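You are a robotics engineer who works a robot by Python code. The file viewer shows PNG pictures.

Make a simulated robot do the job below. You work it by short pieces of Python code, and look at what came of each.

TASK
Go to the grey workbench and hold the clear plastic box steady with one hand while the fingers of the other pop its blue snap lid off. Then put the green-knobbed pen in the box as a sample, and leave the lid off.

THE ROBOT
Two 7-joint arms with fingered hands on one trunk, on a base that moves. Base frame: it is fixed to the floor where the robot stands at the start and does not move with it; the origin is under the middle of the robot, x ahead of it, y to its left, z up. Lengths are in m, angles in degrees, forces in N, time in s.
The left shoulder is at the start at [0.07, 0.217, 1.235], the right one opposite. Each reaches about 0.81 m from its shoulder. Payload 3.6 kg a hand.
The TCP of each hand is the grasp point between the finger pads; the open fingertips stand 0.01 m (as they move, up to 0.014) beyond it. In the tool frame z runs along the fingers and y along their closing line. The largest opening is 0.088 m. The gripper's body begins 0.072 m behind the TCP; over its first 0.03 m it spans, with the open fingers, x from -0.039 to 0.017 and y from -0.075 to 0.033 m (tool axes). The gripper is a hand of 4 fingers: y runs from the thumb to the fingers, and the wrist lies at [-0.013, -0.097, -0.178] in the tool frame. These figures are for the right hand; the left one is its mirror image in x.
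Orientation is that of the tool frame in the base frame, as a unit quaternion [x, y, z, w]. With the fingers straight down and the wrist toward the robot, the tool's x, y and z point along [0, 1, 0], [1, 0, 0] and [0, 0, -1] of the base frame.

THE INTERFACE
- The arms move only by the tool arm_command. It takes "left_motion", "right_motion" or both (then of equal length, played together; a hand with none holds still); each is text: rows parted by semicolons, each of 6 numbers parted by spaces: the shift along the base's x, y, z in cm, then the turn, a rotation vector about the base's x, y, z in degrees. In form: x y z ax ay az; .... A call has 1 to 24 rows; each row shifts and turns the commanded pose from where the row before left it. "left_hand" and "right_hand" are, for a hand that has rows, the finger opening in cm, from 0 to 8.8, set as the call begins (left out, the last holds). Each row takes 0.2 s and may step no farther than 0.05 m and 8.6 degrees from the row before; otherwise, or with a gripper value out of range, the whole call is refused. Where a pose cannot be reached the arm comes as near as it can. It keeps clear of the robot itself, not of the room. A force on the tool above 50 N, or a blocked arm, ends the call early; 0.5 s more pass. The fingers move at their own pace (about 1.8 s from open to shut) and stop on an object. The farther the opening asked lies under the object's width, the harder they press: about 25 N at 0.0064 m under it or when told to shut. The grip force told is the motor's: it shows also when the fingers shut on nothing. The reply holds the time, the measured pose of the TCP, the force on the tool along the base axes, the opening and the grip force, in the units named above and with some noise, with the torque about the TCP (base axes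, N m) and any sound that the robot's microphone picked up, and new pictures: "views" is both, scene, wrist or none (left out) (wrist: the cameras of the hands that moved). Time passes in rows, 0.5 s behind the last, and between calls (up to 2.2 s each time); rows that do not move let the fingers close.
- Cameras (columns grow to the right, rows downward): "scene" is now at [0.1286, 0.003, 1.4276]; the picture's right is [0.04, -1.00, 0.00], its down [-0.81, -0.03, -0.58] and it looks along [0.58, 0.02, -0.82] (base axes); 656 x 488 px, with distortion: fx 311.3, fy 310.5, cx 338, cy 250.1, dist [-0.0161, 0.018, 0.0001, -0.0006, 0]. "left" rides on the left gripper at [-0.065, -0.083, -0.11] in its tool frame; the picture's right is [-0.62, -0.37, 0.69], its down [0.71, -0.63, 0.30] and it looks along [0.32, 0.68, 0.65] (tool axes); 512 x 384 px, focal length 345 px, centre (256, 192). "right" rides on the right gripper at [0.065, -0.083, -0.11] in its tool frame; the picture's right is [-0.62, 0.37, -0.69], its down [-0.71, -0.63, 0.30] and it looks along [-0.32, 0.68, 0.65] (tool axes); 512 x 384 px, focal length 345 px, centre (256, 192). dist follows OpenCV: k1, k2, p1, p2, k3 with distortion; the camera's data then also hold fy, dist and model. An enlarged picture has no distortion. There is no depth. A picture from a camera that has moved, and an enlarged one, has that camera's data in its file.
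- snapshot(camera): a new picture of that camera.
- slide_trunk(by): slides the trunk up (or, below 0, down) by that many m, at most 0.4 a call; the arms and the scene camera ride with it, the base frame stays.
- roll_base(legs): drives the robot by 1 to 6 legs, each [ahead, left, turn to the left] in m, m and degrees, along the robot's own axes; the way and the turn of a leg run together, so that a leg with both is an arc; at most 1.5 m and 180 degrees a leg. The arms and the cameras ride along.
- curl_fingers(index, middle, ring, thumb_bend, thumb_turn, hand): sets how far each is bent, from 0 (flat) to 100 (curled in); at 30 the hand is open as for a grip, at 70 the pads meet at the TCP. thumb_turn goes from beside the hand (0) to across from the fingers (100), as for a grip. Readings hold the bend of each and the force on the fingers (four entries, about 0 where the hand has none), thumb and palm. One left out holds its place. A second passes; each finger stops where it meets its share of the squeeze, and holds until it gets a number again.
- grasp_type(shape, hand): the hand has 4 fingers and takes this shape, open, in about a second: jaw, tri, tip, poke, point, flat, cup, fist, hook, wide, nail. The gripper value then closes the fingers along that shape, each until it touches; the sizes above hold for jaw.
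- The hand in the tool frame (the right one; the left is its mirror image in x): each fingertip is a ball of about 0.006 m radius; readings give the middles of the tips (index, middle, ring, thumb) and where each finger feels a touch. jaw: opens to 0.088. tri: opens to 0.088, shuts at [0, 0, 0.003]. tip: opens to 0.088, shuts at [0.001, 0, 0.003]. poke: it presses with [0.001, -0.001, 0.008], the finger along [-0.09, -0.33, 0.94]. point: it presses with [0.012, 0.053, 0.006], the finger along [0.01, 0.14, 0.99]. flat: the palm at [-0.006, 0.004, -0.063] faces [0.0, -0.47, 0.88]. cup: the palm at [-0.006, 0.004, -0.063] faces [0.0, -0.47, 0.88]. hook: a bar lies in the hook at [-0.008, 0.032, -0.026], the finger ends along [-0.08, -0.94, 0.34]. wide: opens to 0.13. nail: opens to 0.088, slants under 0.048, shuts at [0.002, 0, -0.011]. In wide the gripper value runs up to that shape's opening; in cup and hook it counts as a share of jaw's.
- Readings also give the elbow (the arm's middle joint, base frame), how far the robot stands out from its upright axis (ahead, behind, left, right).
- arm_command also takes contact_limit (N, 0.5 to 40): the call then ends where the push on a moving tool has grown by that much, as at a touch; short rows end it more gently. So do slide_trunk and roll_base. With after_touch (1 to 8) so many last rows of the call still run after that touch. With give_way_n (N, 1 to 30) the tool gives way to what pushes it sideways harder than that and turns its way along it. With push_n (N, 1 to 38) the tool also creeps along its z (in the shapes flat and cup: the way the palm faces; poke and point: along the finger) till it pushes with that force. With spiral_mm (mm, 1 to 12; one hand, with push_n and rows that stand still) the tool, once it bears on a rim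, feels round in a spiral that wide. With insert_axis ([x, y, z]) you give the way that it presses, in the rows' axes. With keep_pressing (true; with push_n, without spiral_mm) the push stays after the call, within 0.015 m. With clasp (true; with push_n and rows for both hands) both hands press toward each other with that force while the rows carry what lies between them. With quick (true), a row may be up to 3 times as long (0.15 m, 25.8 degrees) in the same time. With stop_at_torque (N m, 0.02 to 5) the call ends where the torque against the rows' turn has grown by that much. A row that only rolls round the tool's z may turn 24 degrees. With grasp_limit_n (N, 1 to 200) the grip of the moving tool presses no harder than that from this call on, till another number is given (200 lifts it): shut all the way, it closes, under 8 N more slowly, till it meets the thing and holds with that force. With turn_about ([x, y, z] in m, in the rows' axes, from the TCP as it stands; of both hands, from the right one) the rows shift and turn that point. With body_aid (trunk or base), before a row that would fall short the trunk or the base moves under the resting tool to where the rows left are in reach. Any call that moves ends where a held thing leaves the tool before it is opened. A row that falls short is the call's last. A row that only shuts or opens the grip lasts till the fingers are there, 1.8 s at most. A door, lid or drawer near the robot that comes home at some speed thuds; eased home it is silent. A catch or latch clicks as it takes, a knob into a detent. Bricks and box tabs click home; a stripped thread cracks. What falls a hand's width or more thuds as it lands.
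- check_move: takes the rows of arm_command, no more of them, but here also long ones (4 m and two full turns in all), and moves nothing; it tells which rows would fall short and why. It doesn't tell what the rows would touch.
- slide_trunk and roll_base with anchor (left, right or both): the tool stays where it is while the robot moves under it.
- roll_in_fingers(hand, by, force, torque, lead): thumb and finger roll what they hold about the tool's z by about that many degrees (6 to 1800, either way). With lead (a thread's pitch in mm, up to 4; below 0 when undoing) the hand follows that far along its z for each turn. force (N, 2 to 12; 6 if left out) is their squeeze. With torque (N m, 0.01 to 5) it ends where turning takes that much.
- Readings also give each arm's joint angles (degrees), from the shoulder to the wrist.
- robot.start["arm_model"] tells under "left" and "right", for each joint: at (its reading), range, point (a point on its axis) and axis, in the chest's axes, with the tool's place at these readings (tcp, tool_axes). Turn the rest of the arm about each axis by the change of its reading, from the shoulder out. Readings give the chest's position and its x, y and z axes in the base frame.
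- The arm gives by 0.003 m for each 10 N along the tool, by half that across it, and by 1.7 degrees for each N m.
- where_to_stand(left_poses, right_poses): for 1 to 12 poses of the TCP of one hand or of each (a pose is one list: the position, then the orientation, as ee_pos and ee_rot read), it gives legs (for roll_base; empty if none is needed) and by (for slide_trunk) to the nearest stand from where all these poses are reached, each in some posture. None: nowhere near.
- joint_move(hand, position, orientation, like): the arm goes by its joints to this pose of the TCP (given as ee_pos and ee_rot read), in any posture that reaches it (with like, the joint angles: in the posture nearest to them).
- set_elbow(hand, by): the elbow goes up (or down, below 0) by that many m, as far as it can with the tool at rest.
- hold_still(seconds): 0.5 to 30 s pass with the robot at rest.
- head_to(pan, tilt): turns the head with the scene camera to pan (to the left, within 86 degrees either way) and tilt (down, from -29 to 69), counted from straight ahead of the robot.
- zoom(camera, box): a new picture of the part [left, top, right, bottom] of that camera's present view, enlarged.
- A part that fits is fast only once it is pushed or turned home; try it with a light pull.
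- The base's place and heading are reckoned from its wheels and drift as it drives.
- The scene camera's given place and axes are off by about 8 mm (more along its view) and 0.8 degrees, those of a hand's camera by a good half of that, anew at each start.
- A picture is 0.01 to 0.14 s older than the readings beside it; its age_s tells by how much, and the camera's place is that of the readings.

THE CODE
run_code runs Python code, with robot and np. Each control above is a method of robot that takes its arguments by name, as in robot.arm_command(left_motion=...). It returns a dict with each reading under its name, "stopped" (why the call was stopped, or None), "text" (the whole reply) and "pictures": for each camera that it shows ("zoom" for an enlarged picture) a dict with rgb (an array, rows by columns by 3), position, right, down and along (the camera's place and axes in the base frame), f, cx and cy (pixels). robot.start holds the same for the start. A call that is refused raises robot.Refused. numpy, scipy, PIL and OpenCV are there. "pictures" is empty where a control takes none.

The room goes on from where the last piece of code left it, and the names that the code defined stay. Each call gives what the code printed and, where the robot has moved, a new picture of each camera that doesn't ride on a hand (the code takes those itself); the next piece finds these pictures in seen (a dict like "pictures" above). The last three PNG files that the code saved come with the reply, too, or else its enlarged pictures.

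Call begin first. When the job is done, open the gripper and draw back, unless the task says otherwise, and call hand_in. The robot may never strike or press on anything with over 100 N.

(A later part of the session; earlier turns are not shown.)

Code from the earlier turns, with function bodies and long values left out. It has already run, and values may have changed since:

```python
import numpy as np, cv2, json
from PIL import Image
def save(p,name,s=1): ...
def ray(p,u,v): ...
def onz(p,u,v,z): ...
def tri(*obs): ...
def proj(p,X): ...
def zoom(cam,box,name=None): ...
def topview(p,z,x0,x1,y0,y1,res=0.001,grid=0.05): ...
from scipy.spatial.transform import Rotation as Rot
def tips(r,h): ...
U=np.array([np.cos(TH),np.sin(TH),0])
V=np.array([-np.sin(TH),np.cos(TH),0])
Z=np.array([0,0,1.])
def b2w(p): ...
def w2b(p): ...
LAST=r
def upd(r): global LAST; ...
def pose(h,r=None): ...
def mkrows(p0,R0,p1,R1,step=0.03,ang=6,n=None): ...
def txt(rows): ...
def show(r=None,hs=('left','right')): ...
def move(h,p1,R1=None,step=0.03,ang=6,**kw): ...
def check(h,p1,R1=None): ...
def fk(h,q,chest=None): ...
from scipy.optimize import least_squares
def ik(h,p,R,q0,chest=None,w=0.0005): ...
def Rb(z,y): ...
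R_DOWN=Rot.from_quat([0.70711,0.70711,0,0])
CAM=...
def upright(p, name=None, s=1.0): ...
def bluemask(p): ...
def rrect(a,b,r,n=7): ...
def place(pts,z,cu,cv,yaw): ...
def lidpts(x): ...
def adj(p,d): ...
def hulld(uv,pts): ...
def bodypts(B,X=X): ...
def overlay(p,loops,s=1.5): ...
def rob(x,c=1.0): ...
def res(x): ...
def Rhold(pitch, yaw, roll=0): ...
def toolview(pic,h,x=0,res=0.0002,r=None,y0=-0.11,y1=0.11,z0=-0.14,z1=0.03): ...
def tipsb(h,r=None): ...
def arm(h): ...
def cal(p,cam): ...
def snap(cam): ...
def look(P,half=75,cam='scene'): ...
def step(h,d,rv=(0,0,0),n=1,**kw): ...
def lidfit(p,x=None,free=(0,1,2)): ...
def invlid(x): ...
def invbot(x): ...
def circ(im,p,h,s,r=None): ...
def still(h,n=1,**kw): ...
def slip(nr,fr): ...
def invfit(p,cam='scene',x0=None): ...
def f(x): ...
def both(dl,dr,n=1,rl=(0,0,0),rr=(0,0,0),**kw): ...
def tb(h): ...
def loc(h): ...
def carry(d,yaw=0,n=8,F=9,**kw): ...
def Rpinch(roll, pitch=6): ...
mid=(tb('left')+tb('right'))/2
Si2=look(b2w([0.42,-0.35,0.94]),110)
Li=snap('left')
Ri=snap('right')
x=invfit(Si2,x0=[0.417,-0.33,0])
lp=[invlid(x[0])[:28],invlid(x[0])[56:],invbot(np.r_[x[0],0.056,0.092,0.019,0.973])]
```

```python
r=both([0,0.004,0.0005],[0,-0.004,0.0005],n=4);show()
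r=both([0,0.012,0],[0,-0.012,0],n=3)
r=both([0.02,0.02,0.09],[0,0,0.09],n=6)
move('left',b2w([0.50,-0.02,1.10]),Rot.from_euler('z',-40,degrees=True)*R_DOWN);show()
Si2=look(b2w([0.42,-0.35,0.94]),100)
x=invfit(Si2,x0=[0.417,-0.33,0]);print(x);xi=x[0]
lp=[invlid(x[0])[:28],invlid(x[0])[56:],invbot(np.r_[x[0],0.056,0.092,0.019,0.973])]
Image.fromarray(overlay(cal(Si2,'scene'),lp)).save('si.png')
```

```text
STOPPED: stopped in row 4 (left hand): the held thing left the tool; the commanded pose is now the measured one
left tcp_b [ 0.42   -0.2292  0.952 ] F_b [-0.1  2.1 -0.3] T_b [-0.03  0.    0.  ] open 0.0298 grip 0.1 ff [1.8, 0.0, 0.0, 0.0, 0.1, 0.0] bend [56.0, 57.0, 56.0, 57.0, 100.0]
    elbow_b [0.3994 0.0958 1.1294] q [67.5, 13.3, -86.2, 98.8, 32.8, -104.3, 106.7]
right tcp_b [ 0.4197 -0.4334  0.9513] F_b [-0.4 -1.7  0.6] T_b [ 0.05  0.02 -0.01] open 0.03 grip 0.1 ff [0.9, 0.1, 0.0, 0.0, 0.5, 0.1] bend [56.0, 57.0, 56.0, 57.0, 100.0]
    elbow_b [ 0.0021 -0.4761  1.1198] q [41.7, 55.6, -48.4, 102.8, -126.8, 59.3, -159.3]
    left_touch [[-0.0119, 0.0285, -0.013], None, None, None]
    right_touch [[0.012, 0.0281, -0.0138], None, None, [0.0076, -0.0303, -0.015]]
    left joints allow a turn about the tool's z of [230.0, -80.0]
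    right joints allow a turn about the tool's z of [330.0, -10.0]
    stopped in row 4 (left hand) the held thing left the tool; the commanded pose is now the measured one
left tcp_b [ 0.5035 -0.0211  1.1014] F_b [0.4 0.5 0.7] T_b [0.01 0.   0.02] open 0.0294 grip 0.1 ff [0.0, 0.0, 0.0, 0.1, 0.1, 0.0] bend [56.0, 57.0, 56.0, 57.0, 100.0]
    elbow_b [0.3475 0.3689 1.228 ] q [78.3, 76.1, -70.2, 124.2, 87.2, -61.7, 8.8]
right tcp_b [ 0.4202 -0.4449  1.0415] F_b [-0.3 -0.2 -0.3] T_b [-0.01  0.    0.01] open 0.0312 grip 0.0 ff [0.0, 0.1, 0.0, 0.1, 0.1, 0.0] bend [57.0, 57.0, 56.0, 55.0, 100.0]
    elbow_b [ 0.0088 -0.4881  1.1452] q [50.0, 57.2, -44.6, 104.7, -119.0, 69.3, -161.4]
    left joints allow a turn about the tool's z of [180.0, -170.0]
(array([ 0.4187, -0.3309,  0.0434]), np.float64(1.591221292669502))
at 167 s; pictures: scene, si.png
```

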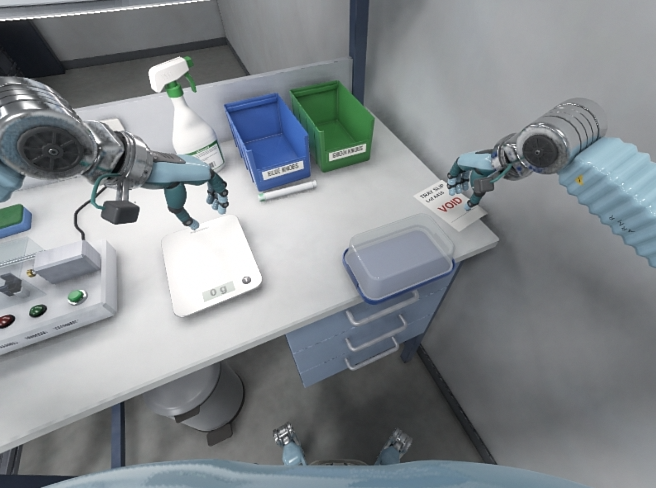

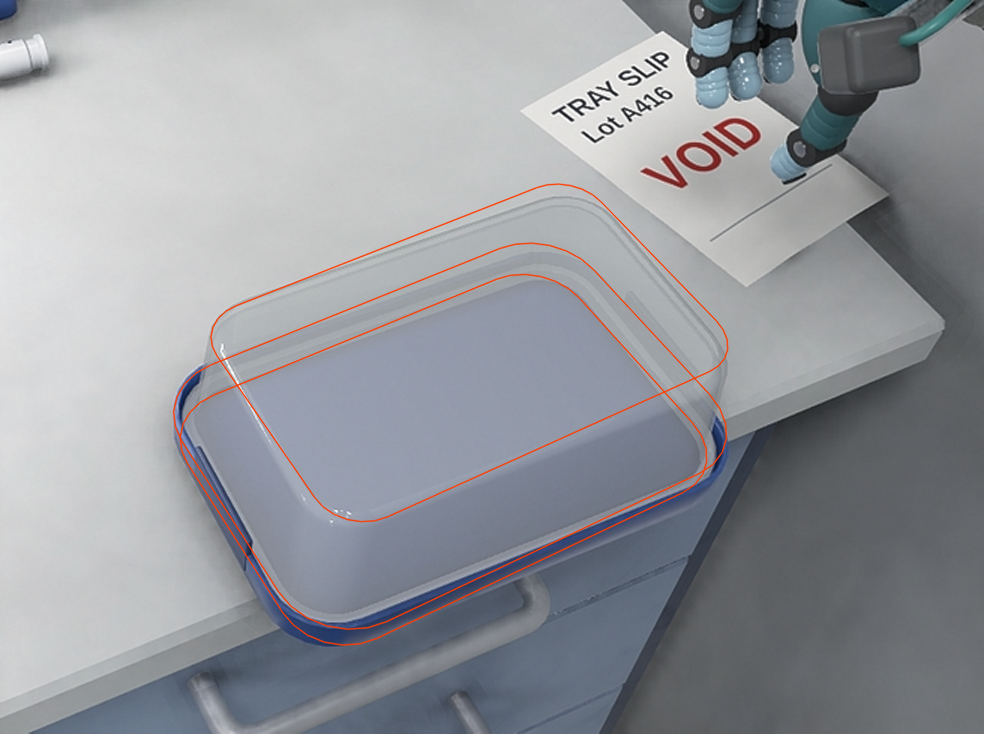

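```python
pl=np.array([(174,420),(178,385),(250,580),(290,630),(335,646),(375,640),(540,565),(700,496),(725,468),(729,440)])/1.5
pb=np.array([(213,335),(235,308),(400,250),(555,197),(590,204),(715,328),(728,358)])/1.5
s2=least_squares(lambda x:np.r_[hulld(proj(cal(Si2,'scene'),invlid(x)),pl),hulld(proj(cal(Si2,'scene'),invbot(np.r_[x,0.056,0.091,0.019,0.972])),pb)],xi,x_scale=0.01);xi=s2.x;print(xi,s2.fun.round(1))
move('right',b2w([0.35,-0.30,1.13]),Rb(-Z,U*0+[1,-0.2,0]));show(hs=['right'])
q0=np.array(LAST['right_joint angles'])
pt=b2w([0.34,-0.31,1.08])
q1,e=ik('right',pt,Rpinch(0),[0,40,-10,130,20,-55,-151],w=0.003);print(q1,e)
def sweep(h,q0,q1):
    for t in np.linspace(0,1,9):
        p,R,pts=fk(h,q0+(q1-q0)*t);print(round(t,2),'tcp',w2b(p).round(2),'wr',w2b(pts[5]).round(2),'elb',w2b(pts[3]).round(2))
sweep('right',q0,q1)
```

```text
[ 0.4166 -0.3301  0.0018] [-0.3  2.3  0.5 -1.1 -1.  -0.  -2.8 -1.9  1.7  0.3  0.2 -1.7 -2.3 -2.5
 -2.8  1.7  0.3]
right tcp_b [ 0.3525 -0.3029  1.1293] F_b [ 0.8 -0.6 -0.4] T_b [-0.01 -0.   -0.01] open 0.0312 grip 0.0 ff [0.0, 0.0, 0.1, 0.0, 0.1, 0.1] bend [57.0, 56.0, 56.0, 55.0, 100.0]
    elbow_b [ 0.0386 -0.4874  1.1615] q [59.4, 53.1, -43.8, 132.3, -120.9, 94.8, -130.6]
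    right joints allow a turn about the tool's z of [320.0, -30.0]
[   9.0566   28.6412   -6.6581  141.       44.29   -100.2924 -169.    ] 0.2658946510146079
0.0 tcp [ 0.35 -0.3   1.13] wr [ 0.25 -0.3   1.31] elb [ 0.04 -0.49  1.16]
0.12 tcp [ 0.35 -0.18  1.16] wr [ 0.25 -0.29  1.3 ] elb [ 0.04 -0.48  1.14]
0.25 tcp [ 0.32 -0.11  1.25] wr [ 0.25 -0.29  1.29] elb [ 0.04 -0.47  1.11]
0.38 tcp [ 0.31 -0.11  1.35] wr [ 0.25 -0.29  1.28] elb [ 0.04 -0.46  1.09]
0.5 tcp [ 0.33 -0.19  1.42] wr [ 0.24 -0.3   1.27] elb [ 0.03 -0.44  1.07]
0.62 tcp [ 0.38 -0.29  1.4 ] wr [ 0.23 -0.3   1.26] elb [ 0.02 -0.43  1.05]
0.75 tcp [ 0.42 -0.35  1.31] wr [ 0.23 -0.31  1.25] elb [ 0.01 -0.41  1.03]
0.88 tcp [ 0.41 -0.36  1.19] wr [ 0.22 -0.32  1.24] elb [-0.   -0.39  1.01]
1.0 tcp [ 0.35 -0.32  1.08] wr [ 0.21 -0.33  1.22] elb [-0.02 -0.37  1.  ]
at 169 s; pictures: scene
```

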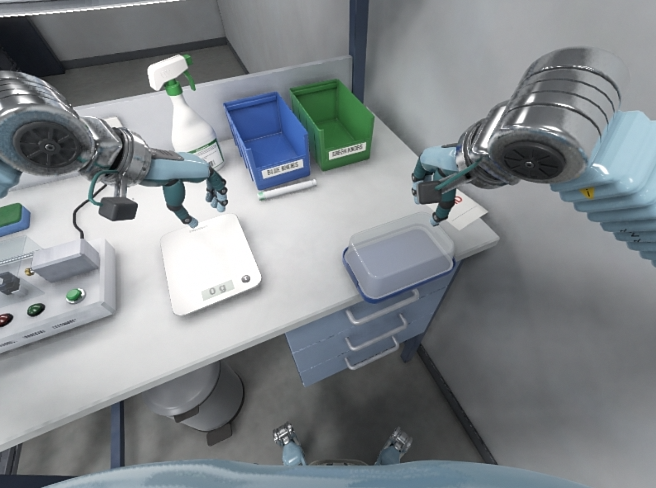

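```python
upd(robot.slide_trunk(by=0.07));show()
q0=np.array(LAST['right_joint angles'])
for seed in ([0,30,-10,120,20,-55,-151],[0,30,-10,120,-150,55,11]):
    q=np.array(seed,float)
    for P,roll in (([0.34,-0.325,1.04],0),([0.31,-0.325,1.02],0),([0.31,-0.325,0.935],0),([0.374,-0.325,0.935],0),([0.42,-0.325,1.04],0),([0.42,-0.325,1.04],60),([0.42,-0.325,1.04],120),([0.42,-0.325,1.04],180),([0.374,-0.35,0.935],180),([0.32,-0.35,0.935],180)):
        q,e=ik('right',b2w(P),Rpinch(roll),q,w=0.003);print(P,roll,q.round(),round(e,3),w2b(fk('right',q)[2][3]).round(2))
```

```text
left tcp_b [ 0.5026 -0.0208  1.1713] F_b [-0.9 -0.3  0.1] T_b [-0.01  0.04  0.02] open 0.0294 grip 0.1 ff [0.0, 0.0, 0.1, 0.0, 0.0, 0.0] bend [56.0, 57.0, 56.0, 57.0, 100.0]
    elbow_b [0.3503 0.3721 1.3005] q [79.2, 76.0, -70.9, 124.1, 87.4, -61.9, 8.9]
right tcp_b [ 0.3523 -0.3023  1.1996] F_b [0.7 0.4 0.7] T_b [0.04 0.02 0.03] open 0.0312 grip 0.0 ff [0.1, 0.0, 0.1, 0.0, 0.1, 0.0] bend [57.0, 56.0, 56.0, 55.0, 100.0]
    elbow_b [ 0.0383 -0.4854  1.2258] q [58.0, 52.7, -42.9, 132.4, -121.6, 94.9, -131.1]
[0.34, -0.325, 1.04] 0 [ -18.   45.  -13.  140.   23.  -58. -161.] 0.0 [-0.14 -0.39  1.11]
[0.31, -0.325, 1.02] 0 [ -23.   64.  -16.  141.   16.  -45. -142.] 0.02 [-0.15 -0.44  1.18]
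[0.31, -0.325, 0.935] 0 [ -22.   53.  -25.  128.    7.  -37. -146.] 0.0 [-0.16 -0.41  1.13]
[0.374, -0.325, 0.935] 0 [  -6.   45.  -32.  119.   13.  -42. -153.] 0.0 [-0.1 -0.4  1.1]
[0.42, -0.325, 1.04] 0 [   8.   43.  -31.  125.   24.  -60. -156.] 0.0 [-0.05 -0.41  1.1 ]
[0.42, -0.325, 1.04] 60 [   1.   38.  -14.  111.   90.  -49. -169.] 0.021 [-0.07 -0.39  1.08]
[0.42, -0.325, 1.04] 120 [  -2.   13.    0.   90.  126.  -66. -169.] 0.0 [-0.04 -0.29  1.03]
[0.42, -0.325, 1.04] 180 [  -7.   -7.    4.   84.  151.  -62. -149.] 0.0 [-0.02 -0.2   1.03]
[0.374, -0.35, 0.935] 180 [  -1.   -2.    8.   57.  155.  -83. -154.] 0.0 [-0.   -0.23  1.03]
[0.32, -0.35, 0.935] 180 [ -11.   -1.   10.   66.  156.  -84. -152.] 0.0 [-0.05 -0.22  1.03]
[0.34, -0.325, 1.04] 0 [ -20.   37.  -10.  140. -157.   61.   11.] 0.0 [-0.14 -0.35  1.08]
[0.31, -0.325, 1.02] 0 [ -32.   31.   -4.  141. -157.   56.    1.] 0.02 [-0.18 -0.31  1.09]
[0.31, -0.325, 0.935] 0 [ -33.   28.   -9.  128. -161.   42.   -2.] 0.0 [-0.18 -0.3   1.08]
[0.374, -0.325, 0.935] 0 [ -21.    9.   -8.  119. -161.   51.  -17.] 0.006 [-0.11 -0.24  1.04]
[0.42, -0.325, 1.04] 0 [  -3.   20.  -16.  125. -161.   68.    2.] 0.0 [-0.05 -0.31  1.04]
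[0.42, -0.325, 1.04] 60 [  -2.    6.    6.  110. -111.   77.    3.] 0.0 [-0.02 -0.26  1.03]
[0.42, -0.325, 1.04] 120 [  1.  -8.  19.  90. -78.  83.  19.] 0.0 [ 0.02 -0.21  1.03]
[0.42, -0.325, 1.04] 180 [ -5. -20.  18.  84. -48.  69.  41.] 0.0 [ 0.01 -0.15  1.04]
[0.374, -0.35, 0.935] 180 [  2. -11.  24.  57. -42.  88.  33.] 0.0 [ 0.02 -0.2   1.03]
[0.32, -0.35, 0.935] 180 [ -7. -11.  26.  66. -41.  89.  37.] 0.0 [-0.02 -0.19  1.03]
at 170 s; pictures: scene
```

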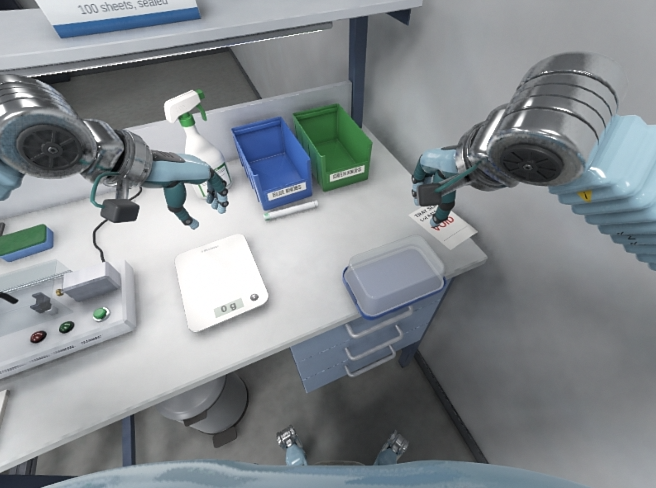

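```python
move('left',b2w([0.50,0.10,1.17]))
move('right',b2w([0.39,-0.27,1.17]),right_hand=8.8)
pt=b2w([0.41,-0.28,1.09])
q1,e=ik('right',pt,Rpinch(0),[0,40,-20,130,25,-60,-158],w=0.003);print(q1,e)
sweep('right',np.array(LAST['right_joint angles']),q1)
def jm(h,p,R,q=None):
    kw={} if q is None else {'like':[float(x) for x in q]}
    return upd(robot.joint_move(hand=h,position=[float(x) for x in p],orientation=[float(x) for x in R.as_quat()],**kw))
r=jm('right',pt,Rpinch(0),q1);show(hs=['right'])
def checkseq(h,seq,n=3):
    p,R=pose(h);rows=[]
    for P,R1 in seq:
        rows+=mkrows(p,R,b2w(P),R1,n=n);p,R=b2w(P),R1
    return robot.check_move(**{h+'_motion':txt(rows)})['text']
print(checkseq('right',[([0.33,-0.325,1.03],Rpinch(0)),([0.315,-0.325,0.935],Rpinch(0)),([0.374,-0.325,0.935],Rpinch(0)),([0.42,-0.325,1.04],Rpinch(0)),([0.42,-0.325,1.04],Rpinch(90)),([0.42,-0.325,1.04],Rpinch(180)),([0.374,-0.35,0.935],Rpinch(180)),([0.32,-0.35,0.935],Rpinch(180))]))
```

```text
[   8.774    33.3081  -29.6906  134.0247   19.1258  -75.3391 -156.5562] 6.822972408861068e-06
0.0 tcp [ 0.39 -0.27  1.17] wr [ 0.29 -0.27  1.34] elb [ 0.08 -0.47  1.21]
0.12 tcp [ 0.38 -0.16  1.17] wr [ 0.29 -0.26  1.33] elb [ 0.07 -0.46  1.19]
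0.25 tcp [ 0.36 -0.09  1.23] wr [ 0.29 -0.26  1.31] elb [ 0.07 -0.45  1.17]
0.38 tcp [ 0.35 -0.07  1.31] wr [ 0.28 -0.26  1.29] elb [ 0.05 -0.44  1.15]
0.5 tcp [ 0.37 -0.11  1.37] wr [ 0.28 -0.26  1.27] elb [ 0.04 -0.43  1.13]
0.62 tcp [ 0.41 -0.19  1.38] wr [ 0.27 -0.26  1.25] elb [ 0.03 -0.42  1.11]
0.75 tcp [ 0.45 -0.26  1.32] wr [ 0.26 -0.26  1.24] elb [ 0.01 -0.41  1.09]
0.88 tcp [ 0.45 -0.29  1.21] wr [ 0.25 -0.27  1.22] elb [-0.01 -0.39  1.08]
1.0 tcp [ 0.41 -0.28  1.09] wr [ 0.24 -0.27  1.2 ] elb [-0.03 -0.38  1.07]
right tcp_b [ 0.4097 -0.28    1.0905] F_b [ 0.8 -0.2  0.6] T_b [ 0.01 -0.03 -0.02] open 0.0863 grip 0.1 ff [0.0, 0.1, 0.1, 0.0, 0.0, 0.0] bend [32.0, 30.0, 30.0, 29.0, 97.0]
    elbow_b [-0.0226 -0.4373  1.1219] q [20.9, 46.7, -42.0, 134.0, 23.6, -69.8, -142.8]
every row is in reach
right fingertips at the last pose, as now bent (base frame): [[0.433, -0.181, 0.981], [0.439, -0.194, 0.984], [0.442, -0.208, 0.984], [0.442, -0.182, 0.885]]
at 178 s; pictures: scene
```

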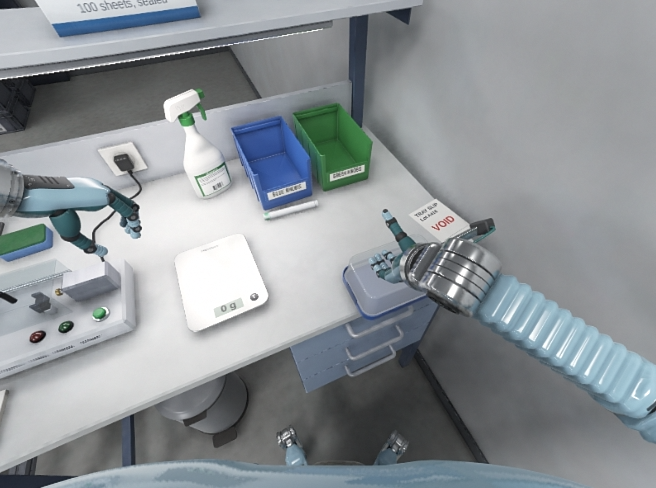

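```python
Rw=Rot.from_euler('z',-62,degrees=True)*Rot.from_euler('y',-20,degrees=True)*R_DOWN
c=b2w([0.34,0.02,1.06]);pw=c-Rw.apply(CAM['left'][0]);print(w2b(pw),check('left',pw,Rw))
move('left',pw,Rw)
move('right',b2w([0.325,-0.334,1.045]),Rpinch(0))
move('right',b2w([0.318,-0.334,0.9355]),Rpinch(0),step=0.015);show();print(tipsb('right'),arm('left')[3:])
Li=look(b2w([0.37,-0.32,0.94]),110,'left');upright(Li,'lw.png',1.7)
Ri=snap('right');upright(Ri,'rw.png',1.5)
```

```text
[ 0.4117 -0.0916  0.985 ] every row is in reach
left fingertips at the last pose, as now bent (base frame): [[0.418, 0.066, 0.985], [0.43, 0.073, 0.986], [0.442, 0.081, 0.989], [0.403, 0.105, 0.972]]
left tcp_b [ 0.4119 -0.0907  0.9809] F_b [-0.4 -0.8  0.3] T_b [ 0.02 -0.05 -0.01] open 0.0294 grip 0.1 ff [0.0, 0.0, 0.1, 0.1, 0.1, 0.0] bend [56.0, 57.0, 56.0, 57.0, 100.0]
    elbow_b [0.3518 0.3521 1.2416] q [59.3, 70.0, -93.2, 122.9, 76.0, -13.3, -15.1]
right tcp_b [ 0.3192 -0.3319  0.933 ] F_b [-0.5  0.7  0. ] T_b [-0.02 -0.    0.02] open 0.0863 grip 0.0 ff [0.0, 0.0, 0.0, 0.0, 0.0, 0.0] bend [32.0, 30.0, 30.0, 29.0, 97.0]
    elbow_b [-0.1279 -0.4391  1.1611] q [-9.6, 62.4, -38.2, 126.0, 2.5, -35.3, -131.2]
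    right joints allow a turn about the tool's z of [30.0, -170.0]
[[ 0.318  -0.3377  0.8862]
 [ 0.3176 -0.3229  0.883 ]
 [ 0.3146 -0.3087  0.883 ]
 [ 0.3257 -0.3318  0.982 ]] [[0.3528 0.3529 1.2422]
 [0.39   0.2647 1.1937]
 [0.4156 0.0606 1.1174]
 [0.4185 0.0147 1.0873]]
at 185 s; pictures: scene, lw.png, rw.png
```

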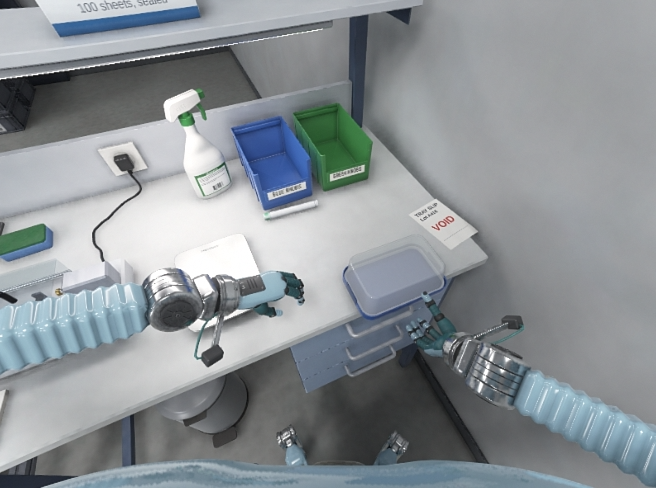

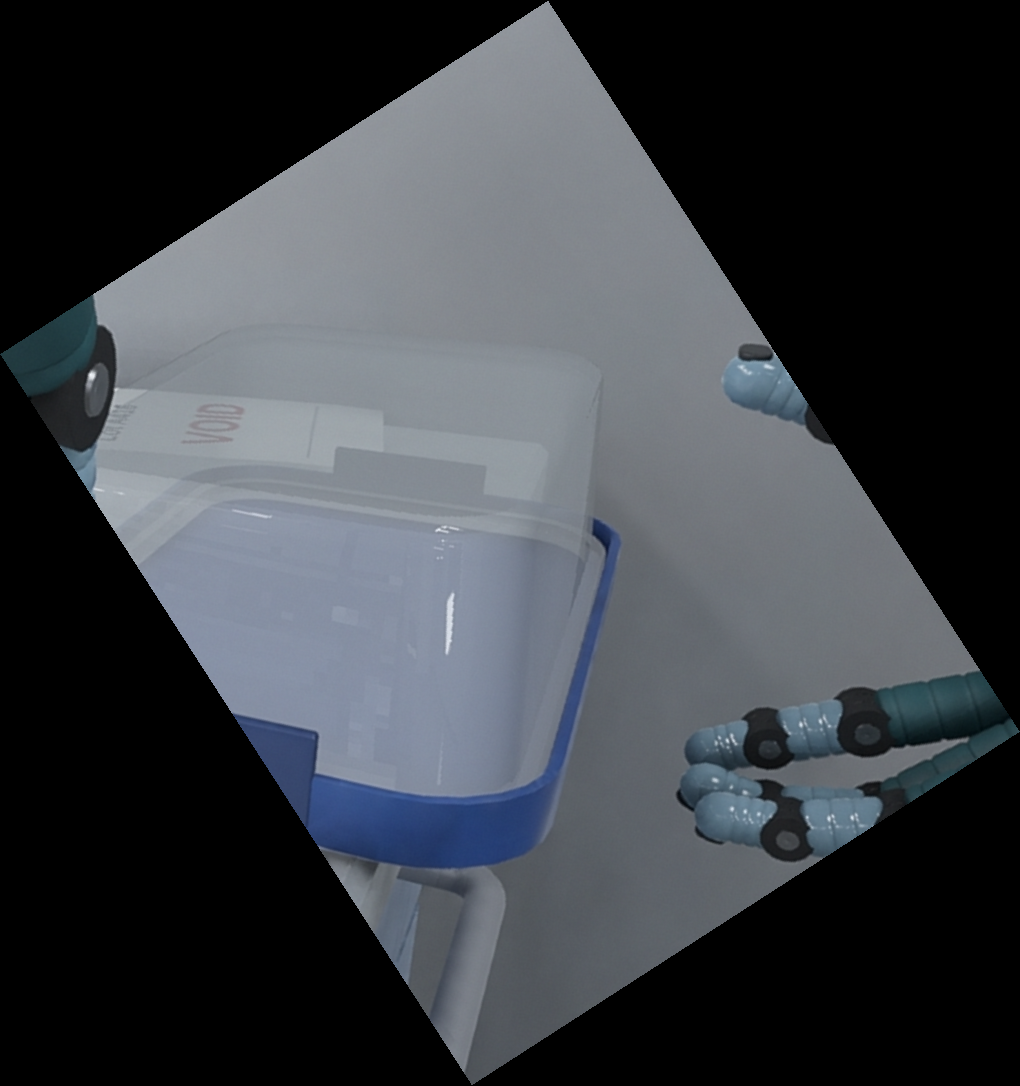

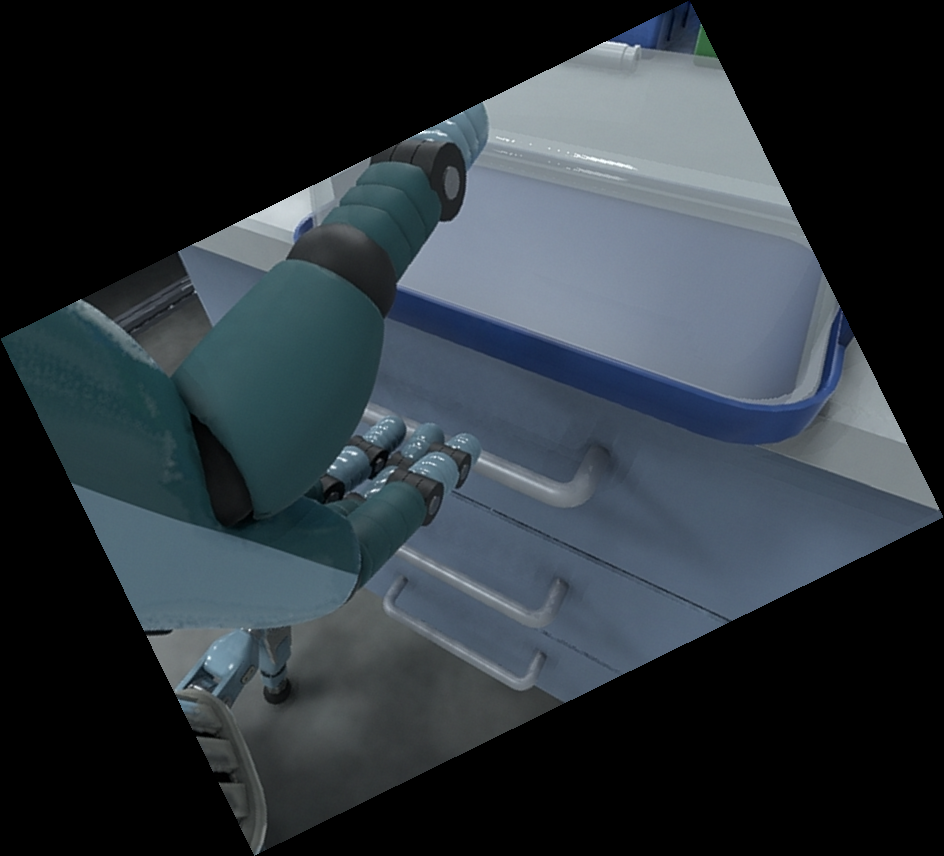

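```python
move('right',b2w([0.335,-0.334,0.9375]),Rpinch(0),step=0.01,right_hand=8.8)
for u in (0.35,0.358,0.365,0.371):
    r=move('right',b2w([u,-0.334,0.9375]),Rpinch(0),step=0.004,contact_limit=3)
    print(tb('right'),r['right_finger forces'],r.get('right_touch'),r['stopped'])
    if max(r['right_finger forces'])>0.3 or r['stopped']: break
print(tipsb('right'))
Li=look(b2w([0.37,-0.32,0.94]),120,'left');upright(Li,'lw.png',1.7)
Ri=snap('right');upright(Ri,'rw.png',1.5)
```

```text
[ 0.3516 -0.3343  0.9394] [0.0, 0.1, 0.0, 0.0, 0.0, 0.1] None None
[ 0.3581 -0.3337  0.9367] [0.1, 0.0, 0.0, 0.0, 0.0, 0.0] None None
[ 0.3639 -0.3316  0.9374] [0.0, 0.0, 0.0, 0.0, 0.0, 0.0] None None
[ 0.3712 -0.3358  0.9391] [0.4, 0.0, 0.0, 0.0, 0.1, 0.0] [[0.0052, 0.0403, -0.0132], None, None, None] None
[[ 0.3675 -0.3417  0.8892]
 [ 0.3693 -0.3272  0.8891]
 [ 0.3663 -0.313   0.8889]
 [ 0.3779 -0.3352  0.9881]]
at 189 s; pictures: scene, lw.png, rw.png
```

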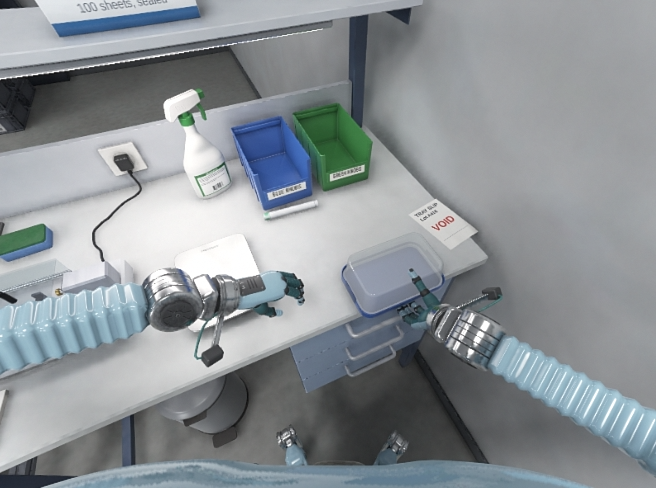

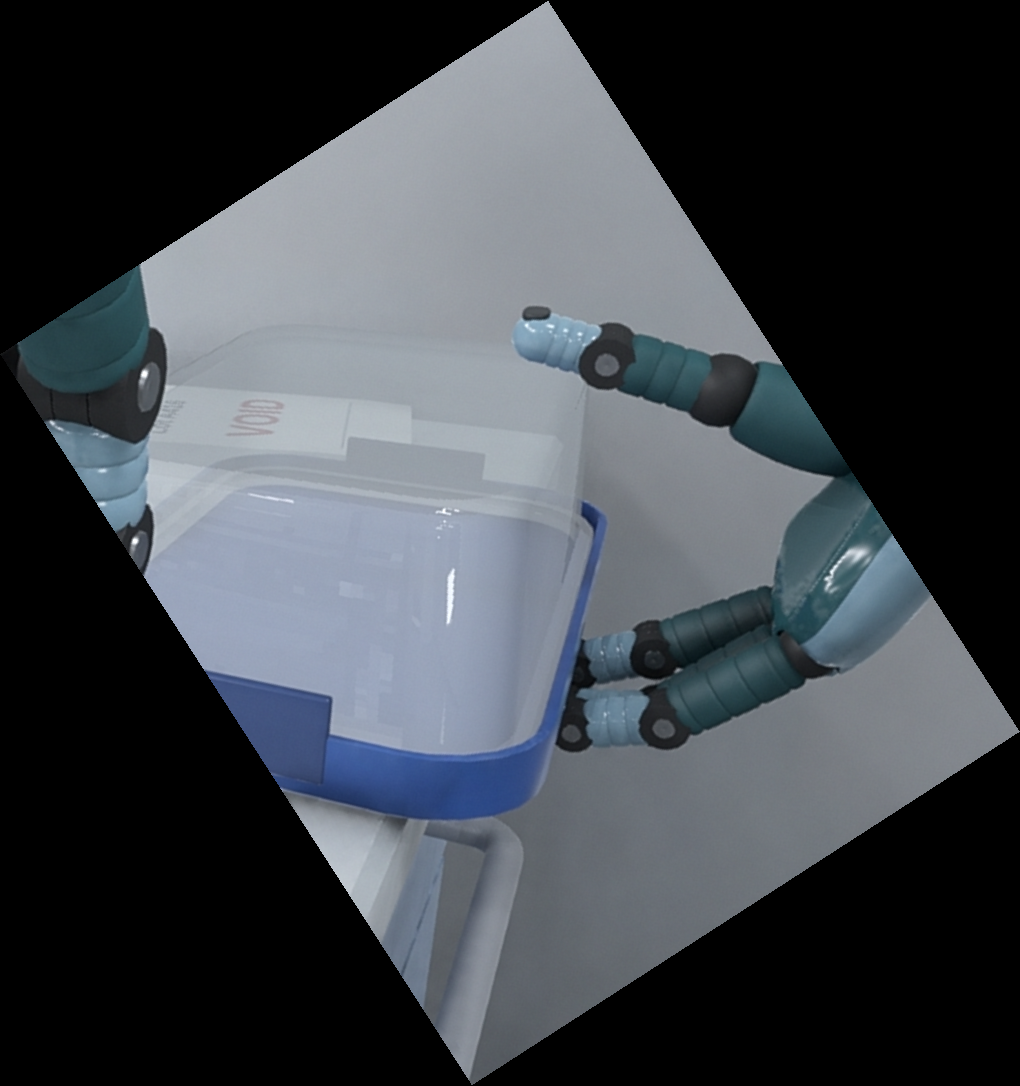

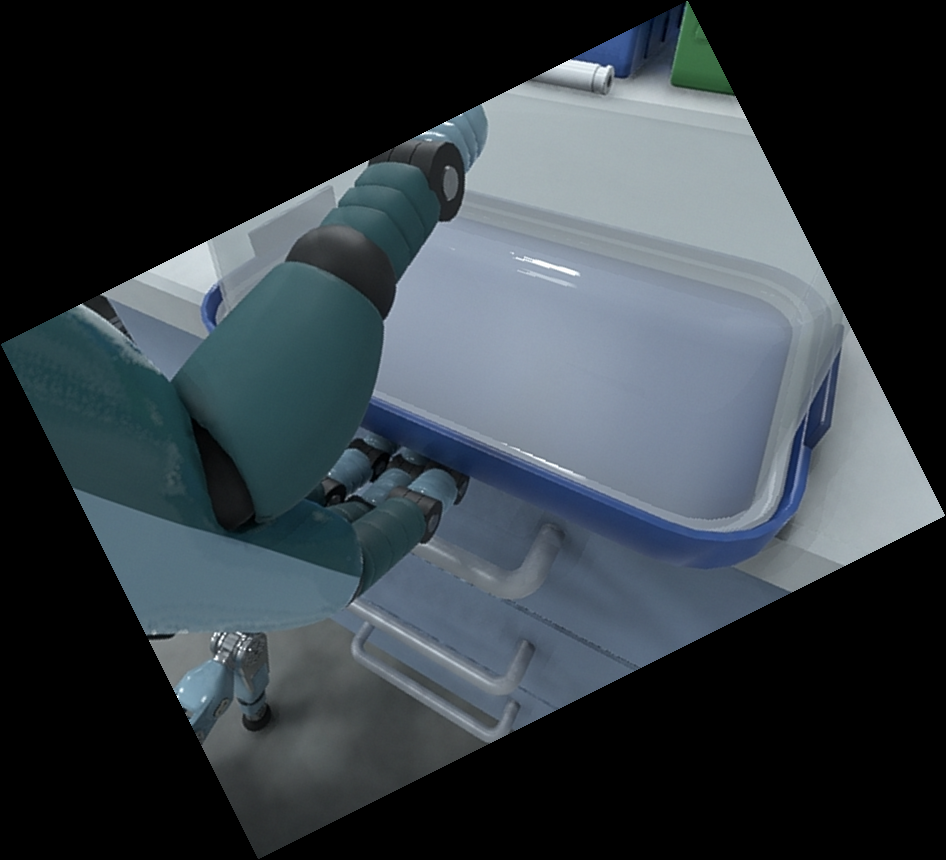

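```python
r=step('right',[0.0015,0,-0.004],n=2);print(tb('right'),r['right_finger forces'])
r=still('right',5,right_hand=5.5,grasp_limit_n=7);show(hs=['right'])
r=still('right',4);show(hs=['right']);print(tips(r,'right'))
r=still('right',6,grasp_limit_n=18);show(hs=['right']);print(tips(r,'right'))
Li=look(b2w([0.37,-0.32,0.94]),120,'left');upright(Li,'lw.png',1.7)
Ri=snap('right');upright(Ri,'rw.png',1.5)
```

```text
[ 0.3722 -0.3368  0.935 ] [0.1, 0.0, 0.1, 0.0, 0.0, 0.0]
right tcp_b [ 0.3725 -0.337   0.9348] F_b [-0.5 -0.3 -0.9] T_b [-0.01 -0.02  0.01] open 0.0696 grip 7.2 ff [4.8, 0.0, 1.0, 0.0, 4.9, 0.0] bend [43.0, 40.0, 42.0, 35.0, 98.0]
    elbow_b [-0.0878 -0.4349  1.1319] q [3.7, 54.7, -44.0, 118.5, 10.9, -39.1, -139.7]
    left_mean force [0.06, -0.01, 0.0]
    right_mean force [0.1, 0.01, -0.17]
    right_touch [[0.0061, 0.0338, -0.015], None, [-0.0233, 0.0327, -0.0023], [0.0011, -0.0374, -0.0061]]
    right joints allow a turn about the tool's z of [30.0, -120.0]
right tcp_b [ 0.3725 -0.337   0.9348] F_b [-0.4  0.6  0.2] T_b [ 0.   -0.02 -0.01] open 0.0696 grip 6.7 ff [4.8, 0.1, 1.0, 0.1, 5.0, 0.0] bend [43.0, 40.0, 42.0, 35.0, 98.0]
    elbow_b [-0.0878 -0.4349  1.1319] q [3.7, 54.7, -44.0, 118.5, 10.9, -39.1, -139.7]
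    left_mean force [-0.04, 0.13, -0.03]
    right_mean force [0.38, -0.07, -0.98]
    right_touch [[0.0059, 0.034, -0.0145], None, [-0.023, 0.0327, -0.003], [0.0015, -0.0369, -0.0063]]
    right joints allow a turn about the tool's z of [30.0, -120.0]
[[ 0.0052  0.0368  0.0032]
 [-0.0091  0.0394  0.0041]
 [-0.0231  0.0363  0.0009]
 [ 0.0016 -0.0428  0.0035]]
right tcp_b [ 0.3727 -0.3369  0.935 ] F_b [ 0.3 -0.5 -0.1] T_b [ 0.03 -0.11  0.  ] open 0.0654 grip 18.5 ff [11.8, 0.9, 2.7, 0.0, 15.8, 0.1] bend [44.0, 44.0, 43.0, 36.0, 99.0]
    elbow_b [-0.0878 -0.4349  1.1319] q [3.6, 54.6, -43.9, 118.5, 10.7, -38.9, -139.6]
    left_mean force [-0.04, -0.1, -0.27]
    right_mean force [0.27, 0.09, -0.16]
    right_touch [[0.0048, 0.0327, -0.0032], [-0.009, 0.0321, -0.0008], [-0.0232, 0.0332, -0.0037], [0.0009, -0.0369, -0.0033]]
    right joints allow a turn about the tool's z of [30.0, -120.0]
[[ 0.0059  0.0353  0.003 ]
 [-0.0089  0.0336  0.003 ]
 [-0.0226  0.0361  0.0005]
 [ 0.0003 -0.04    0.004 ]]
at 199 s; pictures: scene, lw.png, rw.png
```

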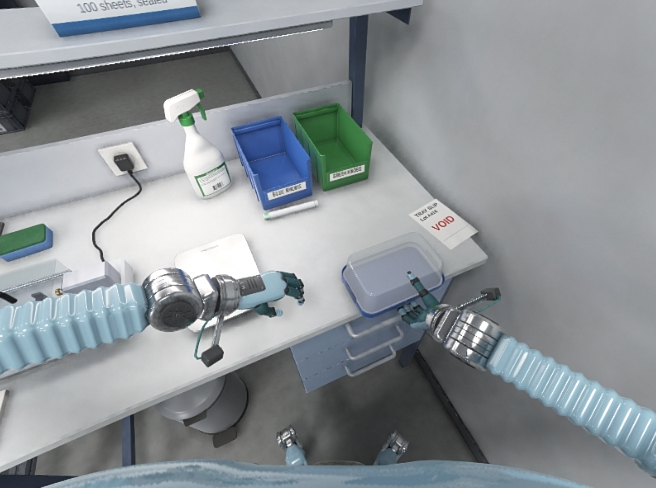

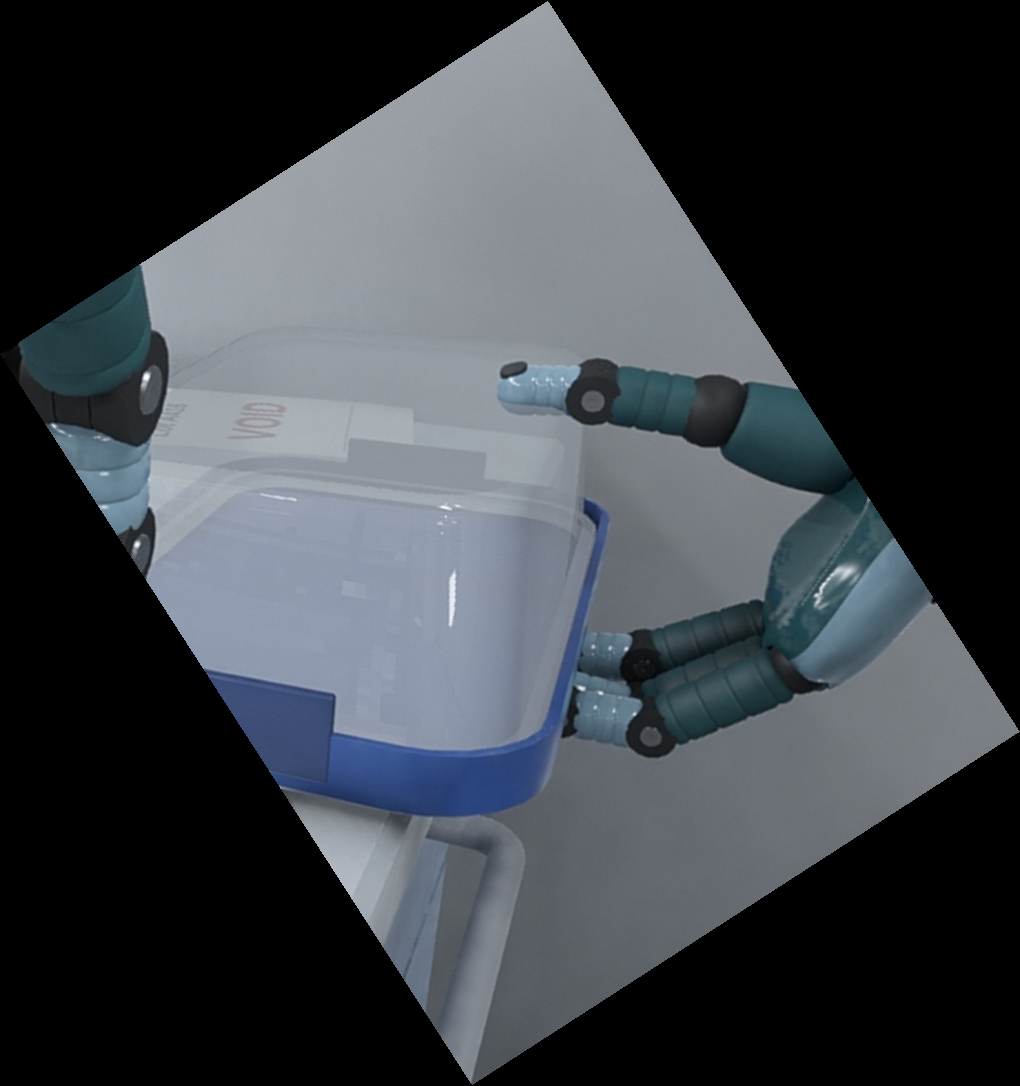

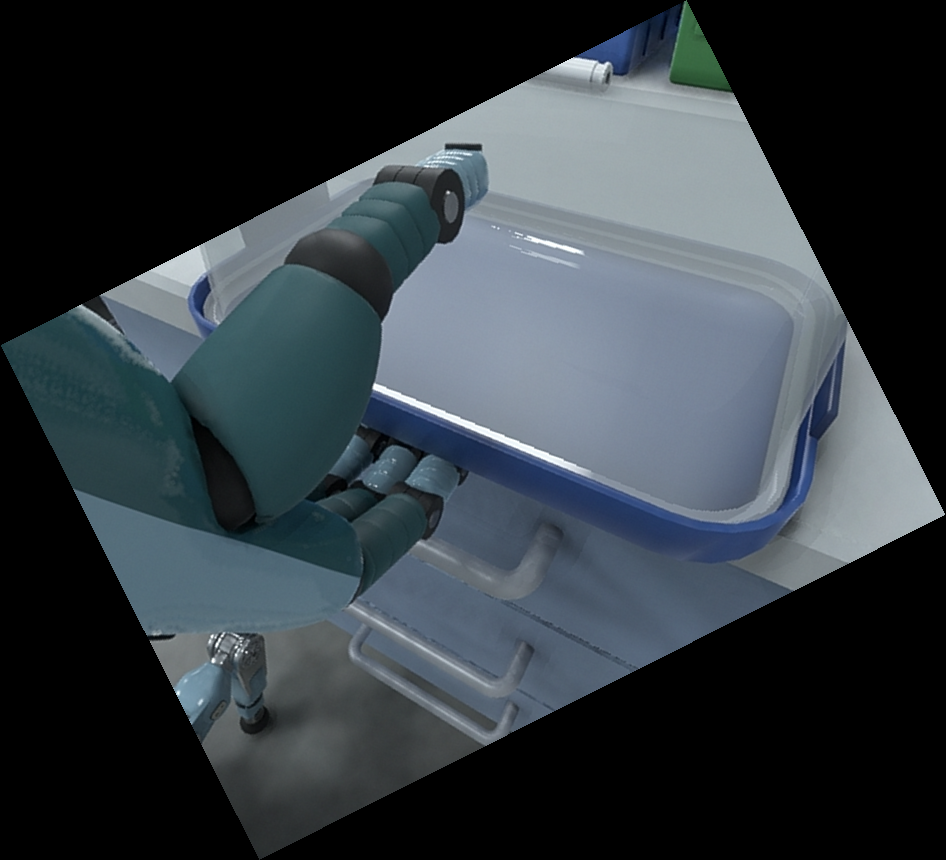

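```python
r=still('right',4,right_hand=5.0,grasp_limit_n=24);show(hs=['right'])
r=step('right',[0.0,0,0.02],n=6);r=still('right',4);show(hs=['right']);print(tips(r,'right'))
Li=look(b2w([0.37,-0.32,0.96]),120,'left');upright(Li,'lw.png',1.5)
def Rp2(roll,down): return Rot.from_rotvec(V*down,degrees=True)*Rpinch(roll)
for dn in (25,45):
    print(dn,checkseq('right',[([0.45,-0.33,1.03],Rp2(0,dn*0.6)),([0.45,-0.33,1.06],Rp2(45,dn)),([0.45,-0.33,1.06],Rp2(90,dn)),([0.45,-0.33,1.06],Rp2(135,dn)),([0.45,-0.33,1.04],Rp2(180,dn*0.6)),([0.40,-0.34,1.0],Rp2(180,0)),([0.374,-0.35,0.935],Rpinch(180))]))
```

```text
right tcp_b [ 0.3727 -0.3369  0.9351] F_b [-0.4 -0.2 -0.7] T_b [ 0.   -0.14 -0.01] open 0.0622 grip 23.6 ff [14.7, 2.4, 3.0, 0.0, 21.1, 0.0] bend [46.0, 46.0, 45.0, 37.0, 99.0]
    elbow_b [-0.0878 -0.4349  1.1319] q [3.5, 54.6, -43.9, 118.5, 10.6, -38.8, -139.5]
    left_mean force [0.16, -0.09, 0.07]
    right_mean force [0.46, 0.27, -0.06]
    right_touch [[0.0054, 0.0312, -0.0041], [-0.009, 0.0284, 0.0023], [-0.0241, 0.0321, -0.0038], [-0.0002, -0.0378, 0.0028]]
    right joints allow a turn about the tool's z of [30.0, -120.0]
right tcp_b [ 0.3721 -0.3349  0.9541] F_b [ 0.6  0.7 -1. ] T_b [-0.01  0.07  0.  ] open 0.0618 grip 23.6 ff [13.7, 2.9, 2.7, 0.1, 19.6, 0.1] bend [46.0, 46.0, 45.0, 37.0, 99.0]
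    elbow_b [-0.0882 -0.4431  1.1378] q [4.8, 56.7, -43.5, 121.8, 13.2, -41.7, -139.5]
    left_mean force [0.06, 0.26, -0.21]
    right_mean force [-0.1, 0.08, -1.32]
    right_touch [[0.0057, 0.0321, -0.005], [-0.0086, 0.0281, 0.0027], [-0.0229, 0.0323, -0.0043], [-0.0007, -0.0381, 0.0026]]
    right joints allow a turn about the tool's z of [30.0, -110.0]
[[ 0.005   0.0324  0.0025]
 [-0.0093  0.0317  0.0036]
 [-0.0226  0.0335  0.0001]
 [ 0.0006 -0.0397  0.0023]]
25 every row is in reach
right fingertips at the last pose, as now bent (base frame): [[0.484, -0.158, 0.968], [0.49, -0.171, 0.967], [0.493, -0.185, 0.969], [0.493, -0.16, 0.895]]
45 every row is in reach
right fingertips at the last pose, as now bent (base frame): [[0.484, -0.158, 0.968], [0.49, -0.171, 0.967], [0.493, -0.185, 0.969], [0.493, -0.16, 0.895]]
at 210 s; pictures: scene, lw.png
```

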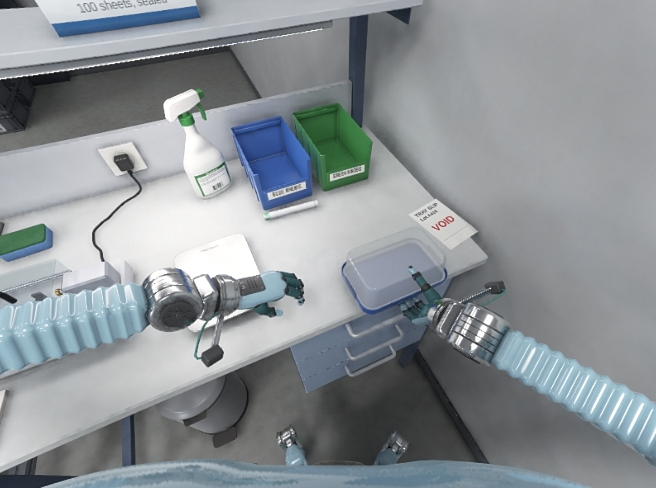

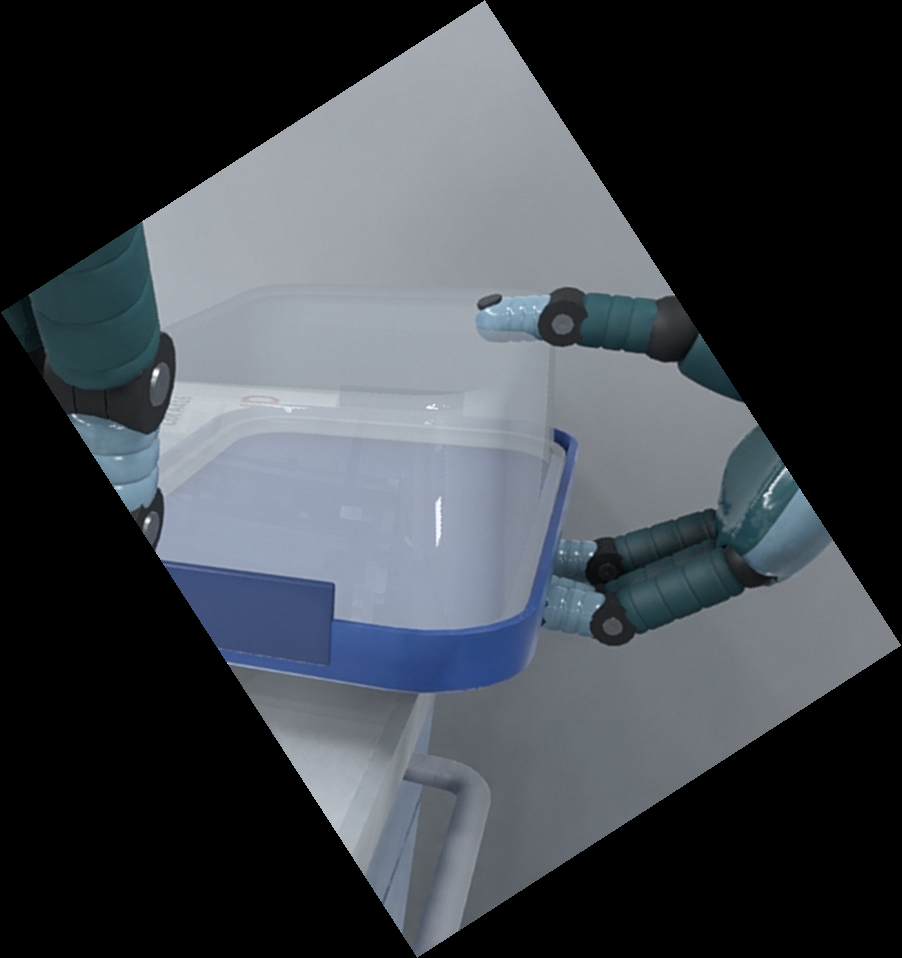

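```python
r=still('right',3,grasp_limit_n=16);show(hs=['right']);print(tips(r,'right'))
def goseq(h,seq,step=0.02,ang=6,**kw):
    p,R=pose(h);rows=[]
    for P,R1 in seq:
        rows+=mkrows(p,R,b2w(P),R1,step,ang);p,R=b2w(P),R1
    for i in range(0,len(rows),24):
        r=upd(robot.arm_command(**{h+'_motion':txt(rows[i:i+24])},**kw))
        if r['stopped']: break
    return r
r=goseq('right',[([0.38,-0.333,0.99],Rp2(0,0)),([0.45,-0.33,1.05],Rp2(0,27)),([0.46,-0.33,1.075],Rp2(45,45))]);show(hs=['right']);print(tips(r,'right'))
Li=snap('left');upright(Li,'lw.png',1.5)
```

```text
right tcp_b [ 0.3721 -0.3349  0.9541] F_b [-0.4 -0.6 -1.6] T_b [0.   0.05 0.  ] open 0.0621 grip 16.3 ff [10.4, 1.2, 2.3, 0.1, 13.5, 0.1] bend [46.0, 45.0, 46.0, 37.0, 99.0]
    elbow_b [-0.0882 -0.4431  1.1378] q [4.8, 56.7, -43.5, 121.8, 13.2, -41.7, -139.5]
    left_mean force [0.23, -0.02, -0.09]
    right_mean force [-0.11, -0.03, -1.68]
    right_touch [[0.0051, 0.0332, -0.0067], [-0.0097, 0.0286, 0.0033], [-0.024, 0.0322, -0.0057], [0.0011, -0.0377, 0.002]]
    right joints allow a turn about the tool's z of [30.0, -110.0]
[[ 0.005   0.0324  0.0025]
 [-0.0089  0.0328  0.0023]
 [-0.0223  0.0324  0.0003]
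 [ 0.0006 -0.0397  0.0023]]
right tcp_b [ 0.4615 -0.3306  1.0738] F_b [ 0.5 -0.1 -2.6] T_b [ 0.01  0.07 -0.02] open 0.0621 grip 16.2 ff [9.9, 0.8, 2.7, 0.0, 13.1, 0.0] bend [46.0, 45.0, 46.0, 37.0, 98.0]
    elbow_b [ 0.1022 -0.4131  1.1426] q [43.9, 27.0, -31.0, 89.1, 72.5, -98.9, -133.4]
    right_touch [[0.0058, 0.0319, -0.0068], [-0.0093, 0.0281, 0.0029], [-0.0228, 0.0326, -0.0061], [0.0007, -0.038, 0.0022]]
    right joints allow a turn about the tool's z of [130.0, -140.0]
[[ 0.0046  0.0319  0.0024]
 [-0.0089  0.0328  0.0023]
 [-0.0223  0.0324  0.0003]
 [ 0.0013 -0.0399  0.0028]]
at 216 s; pictures: scene, lw.png
```

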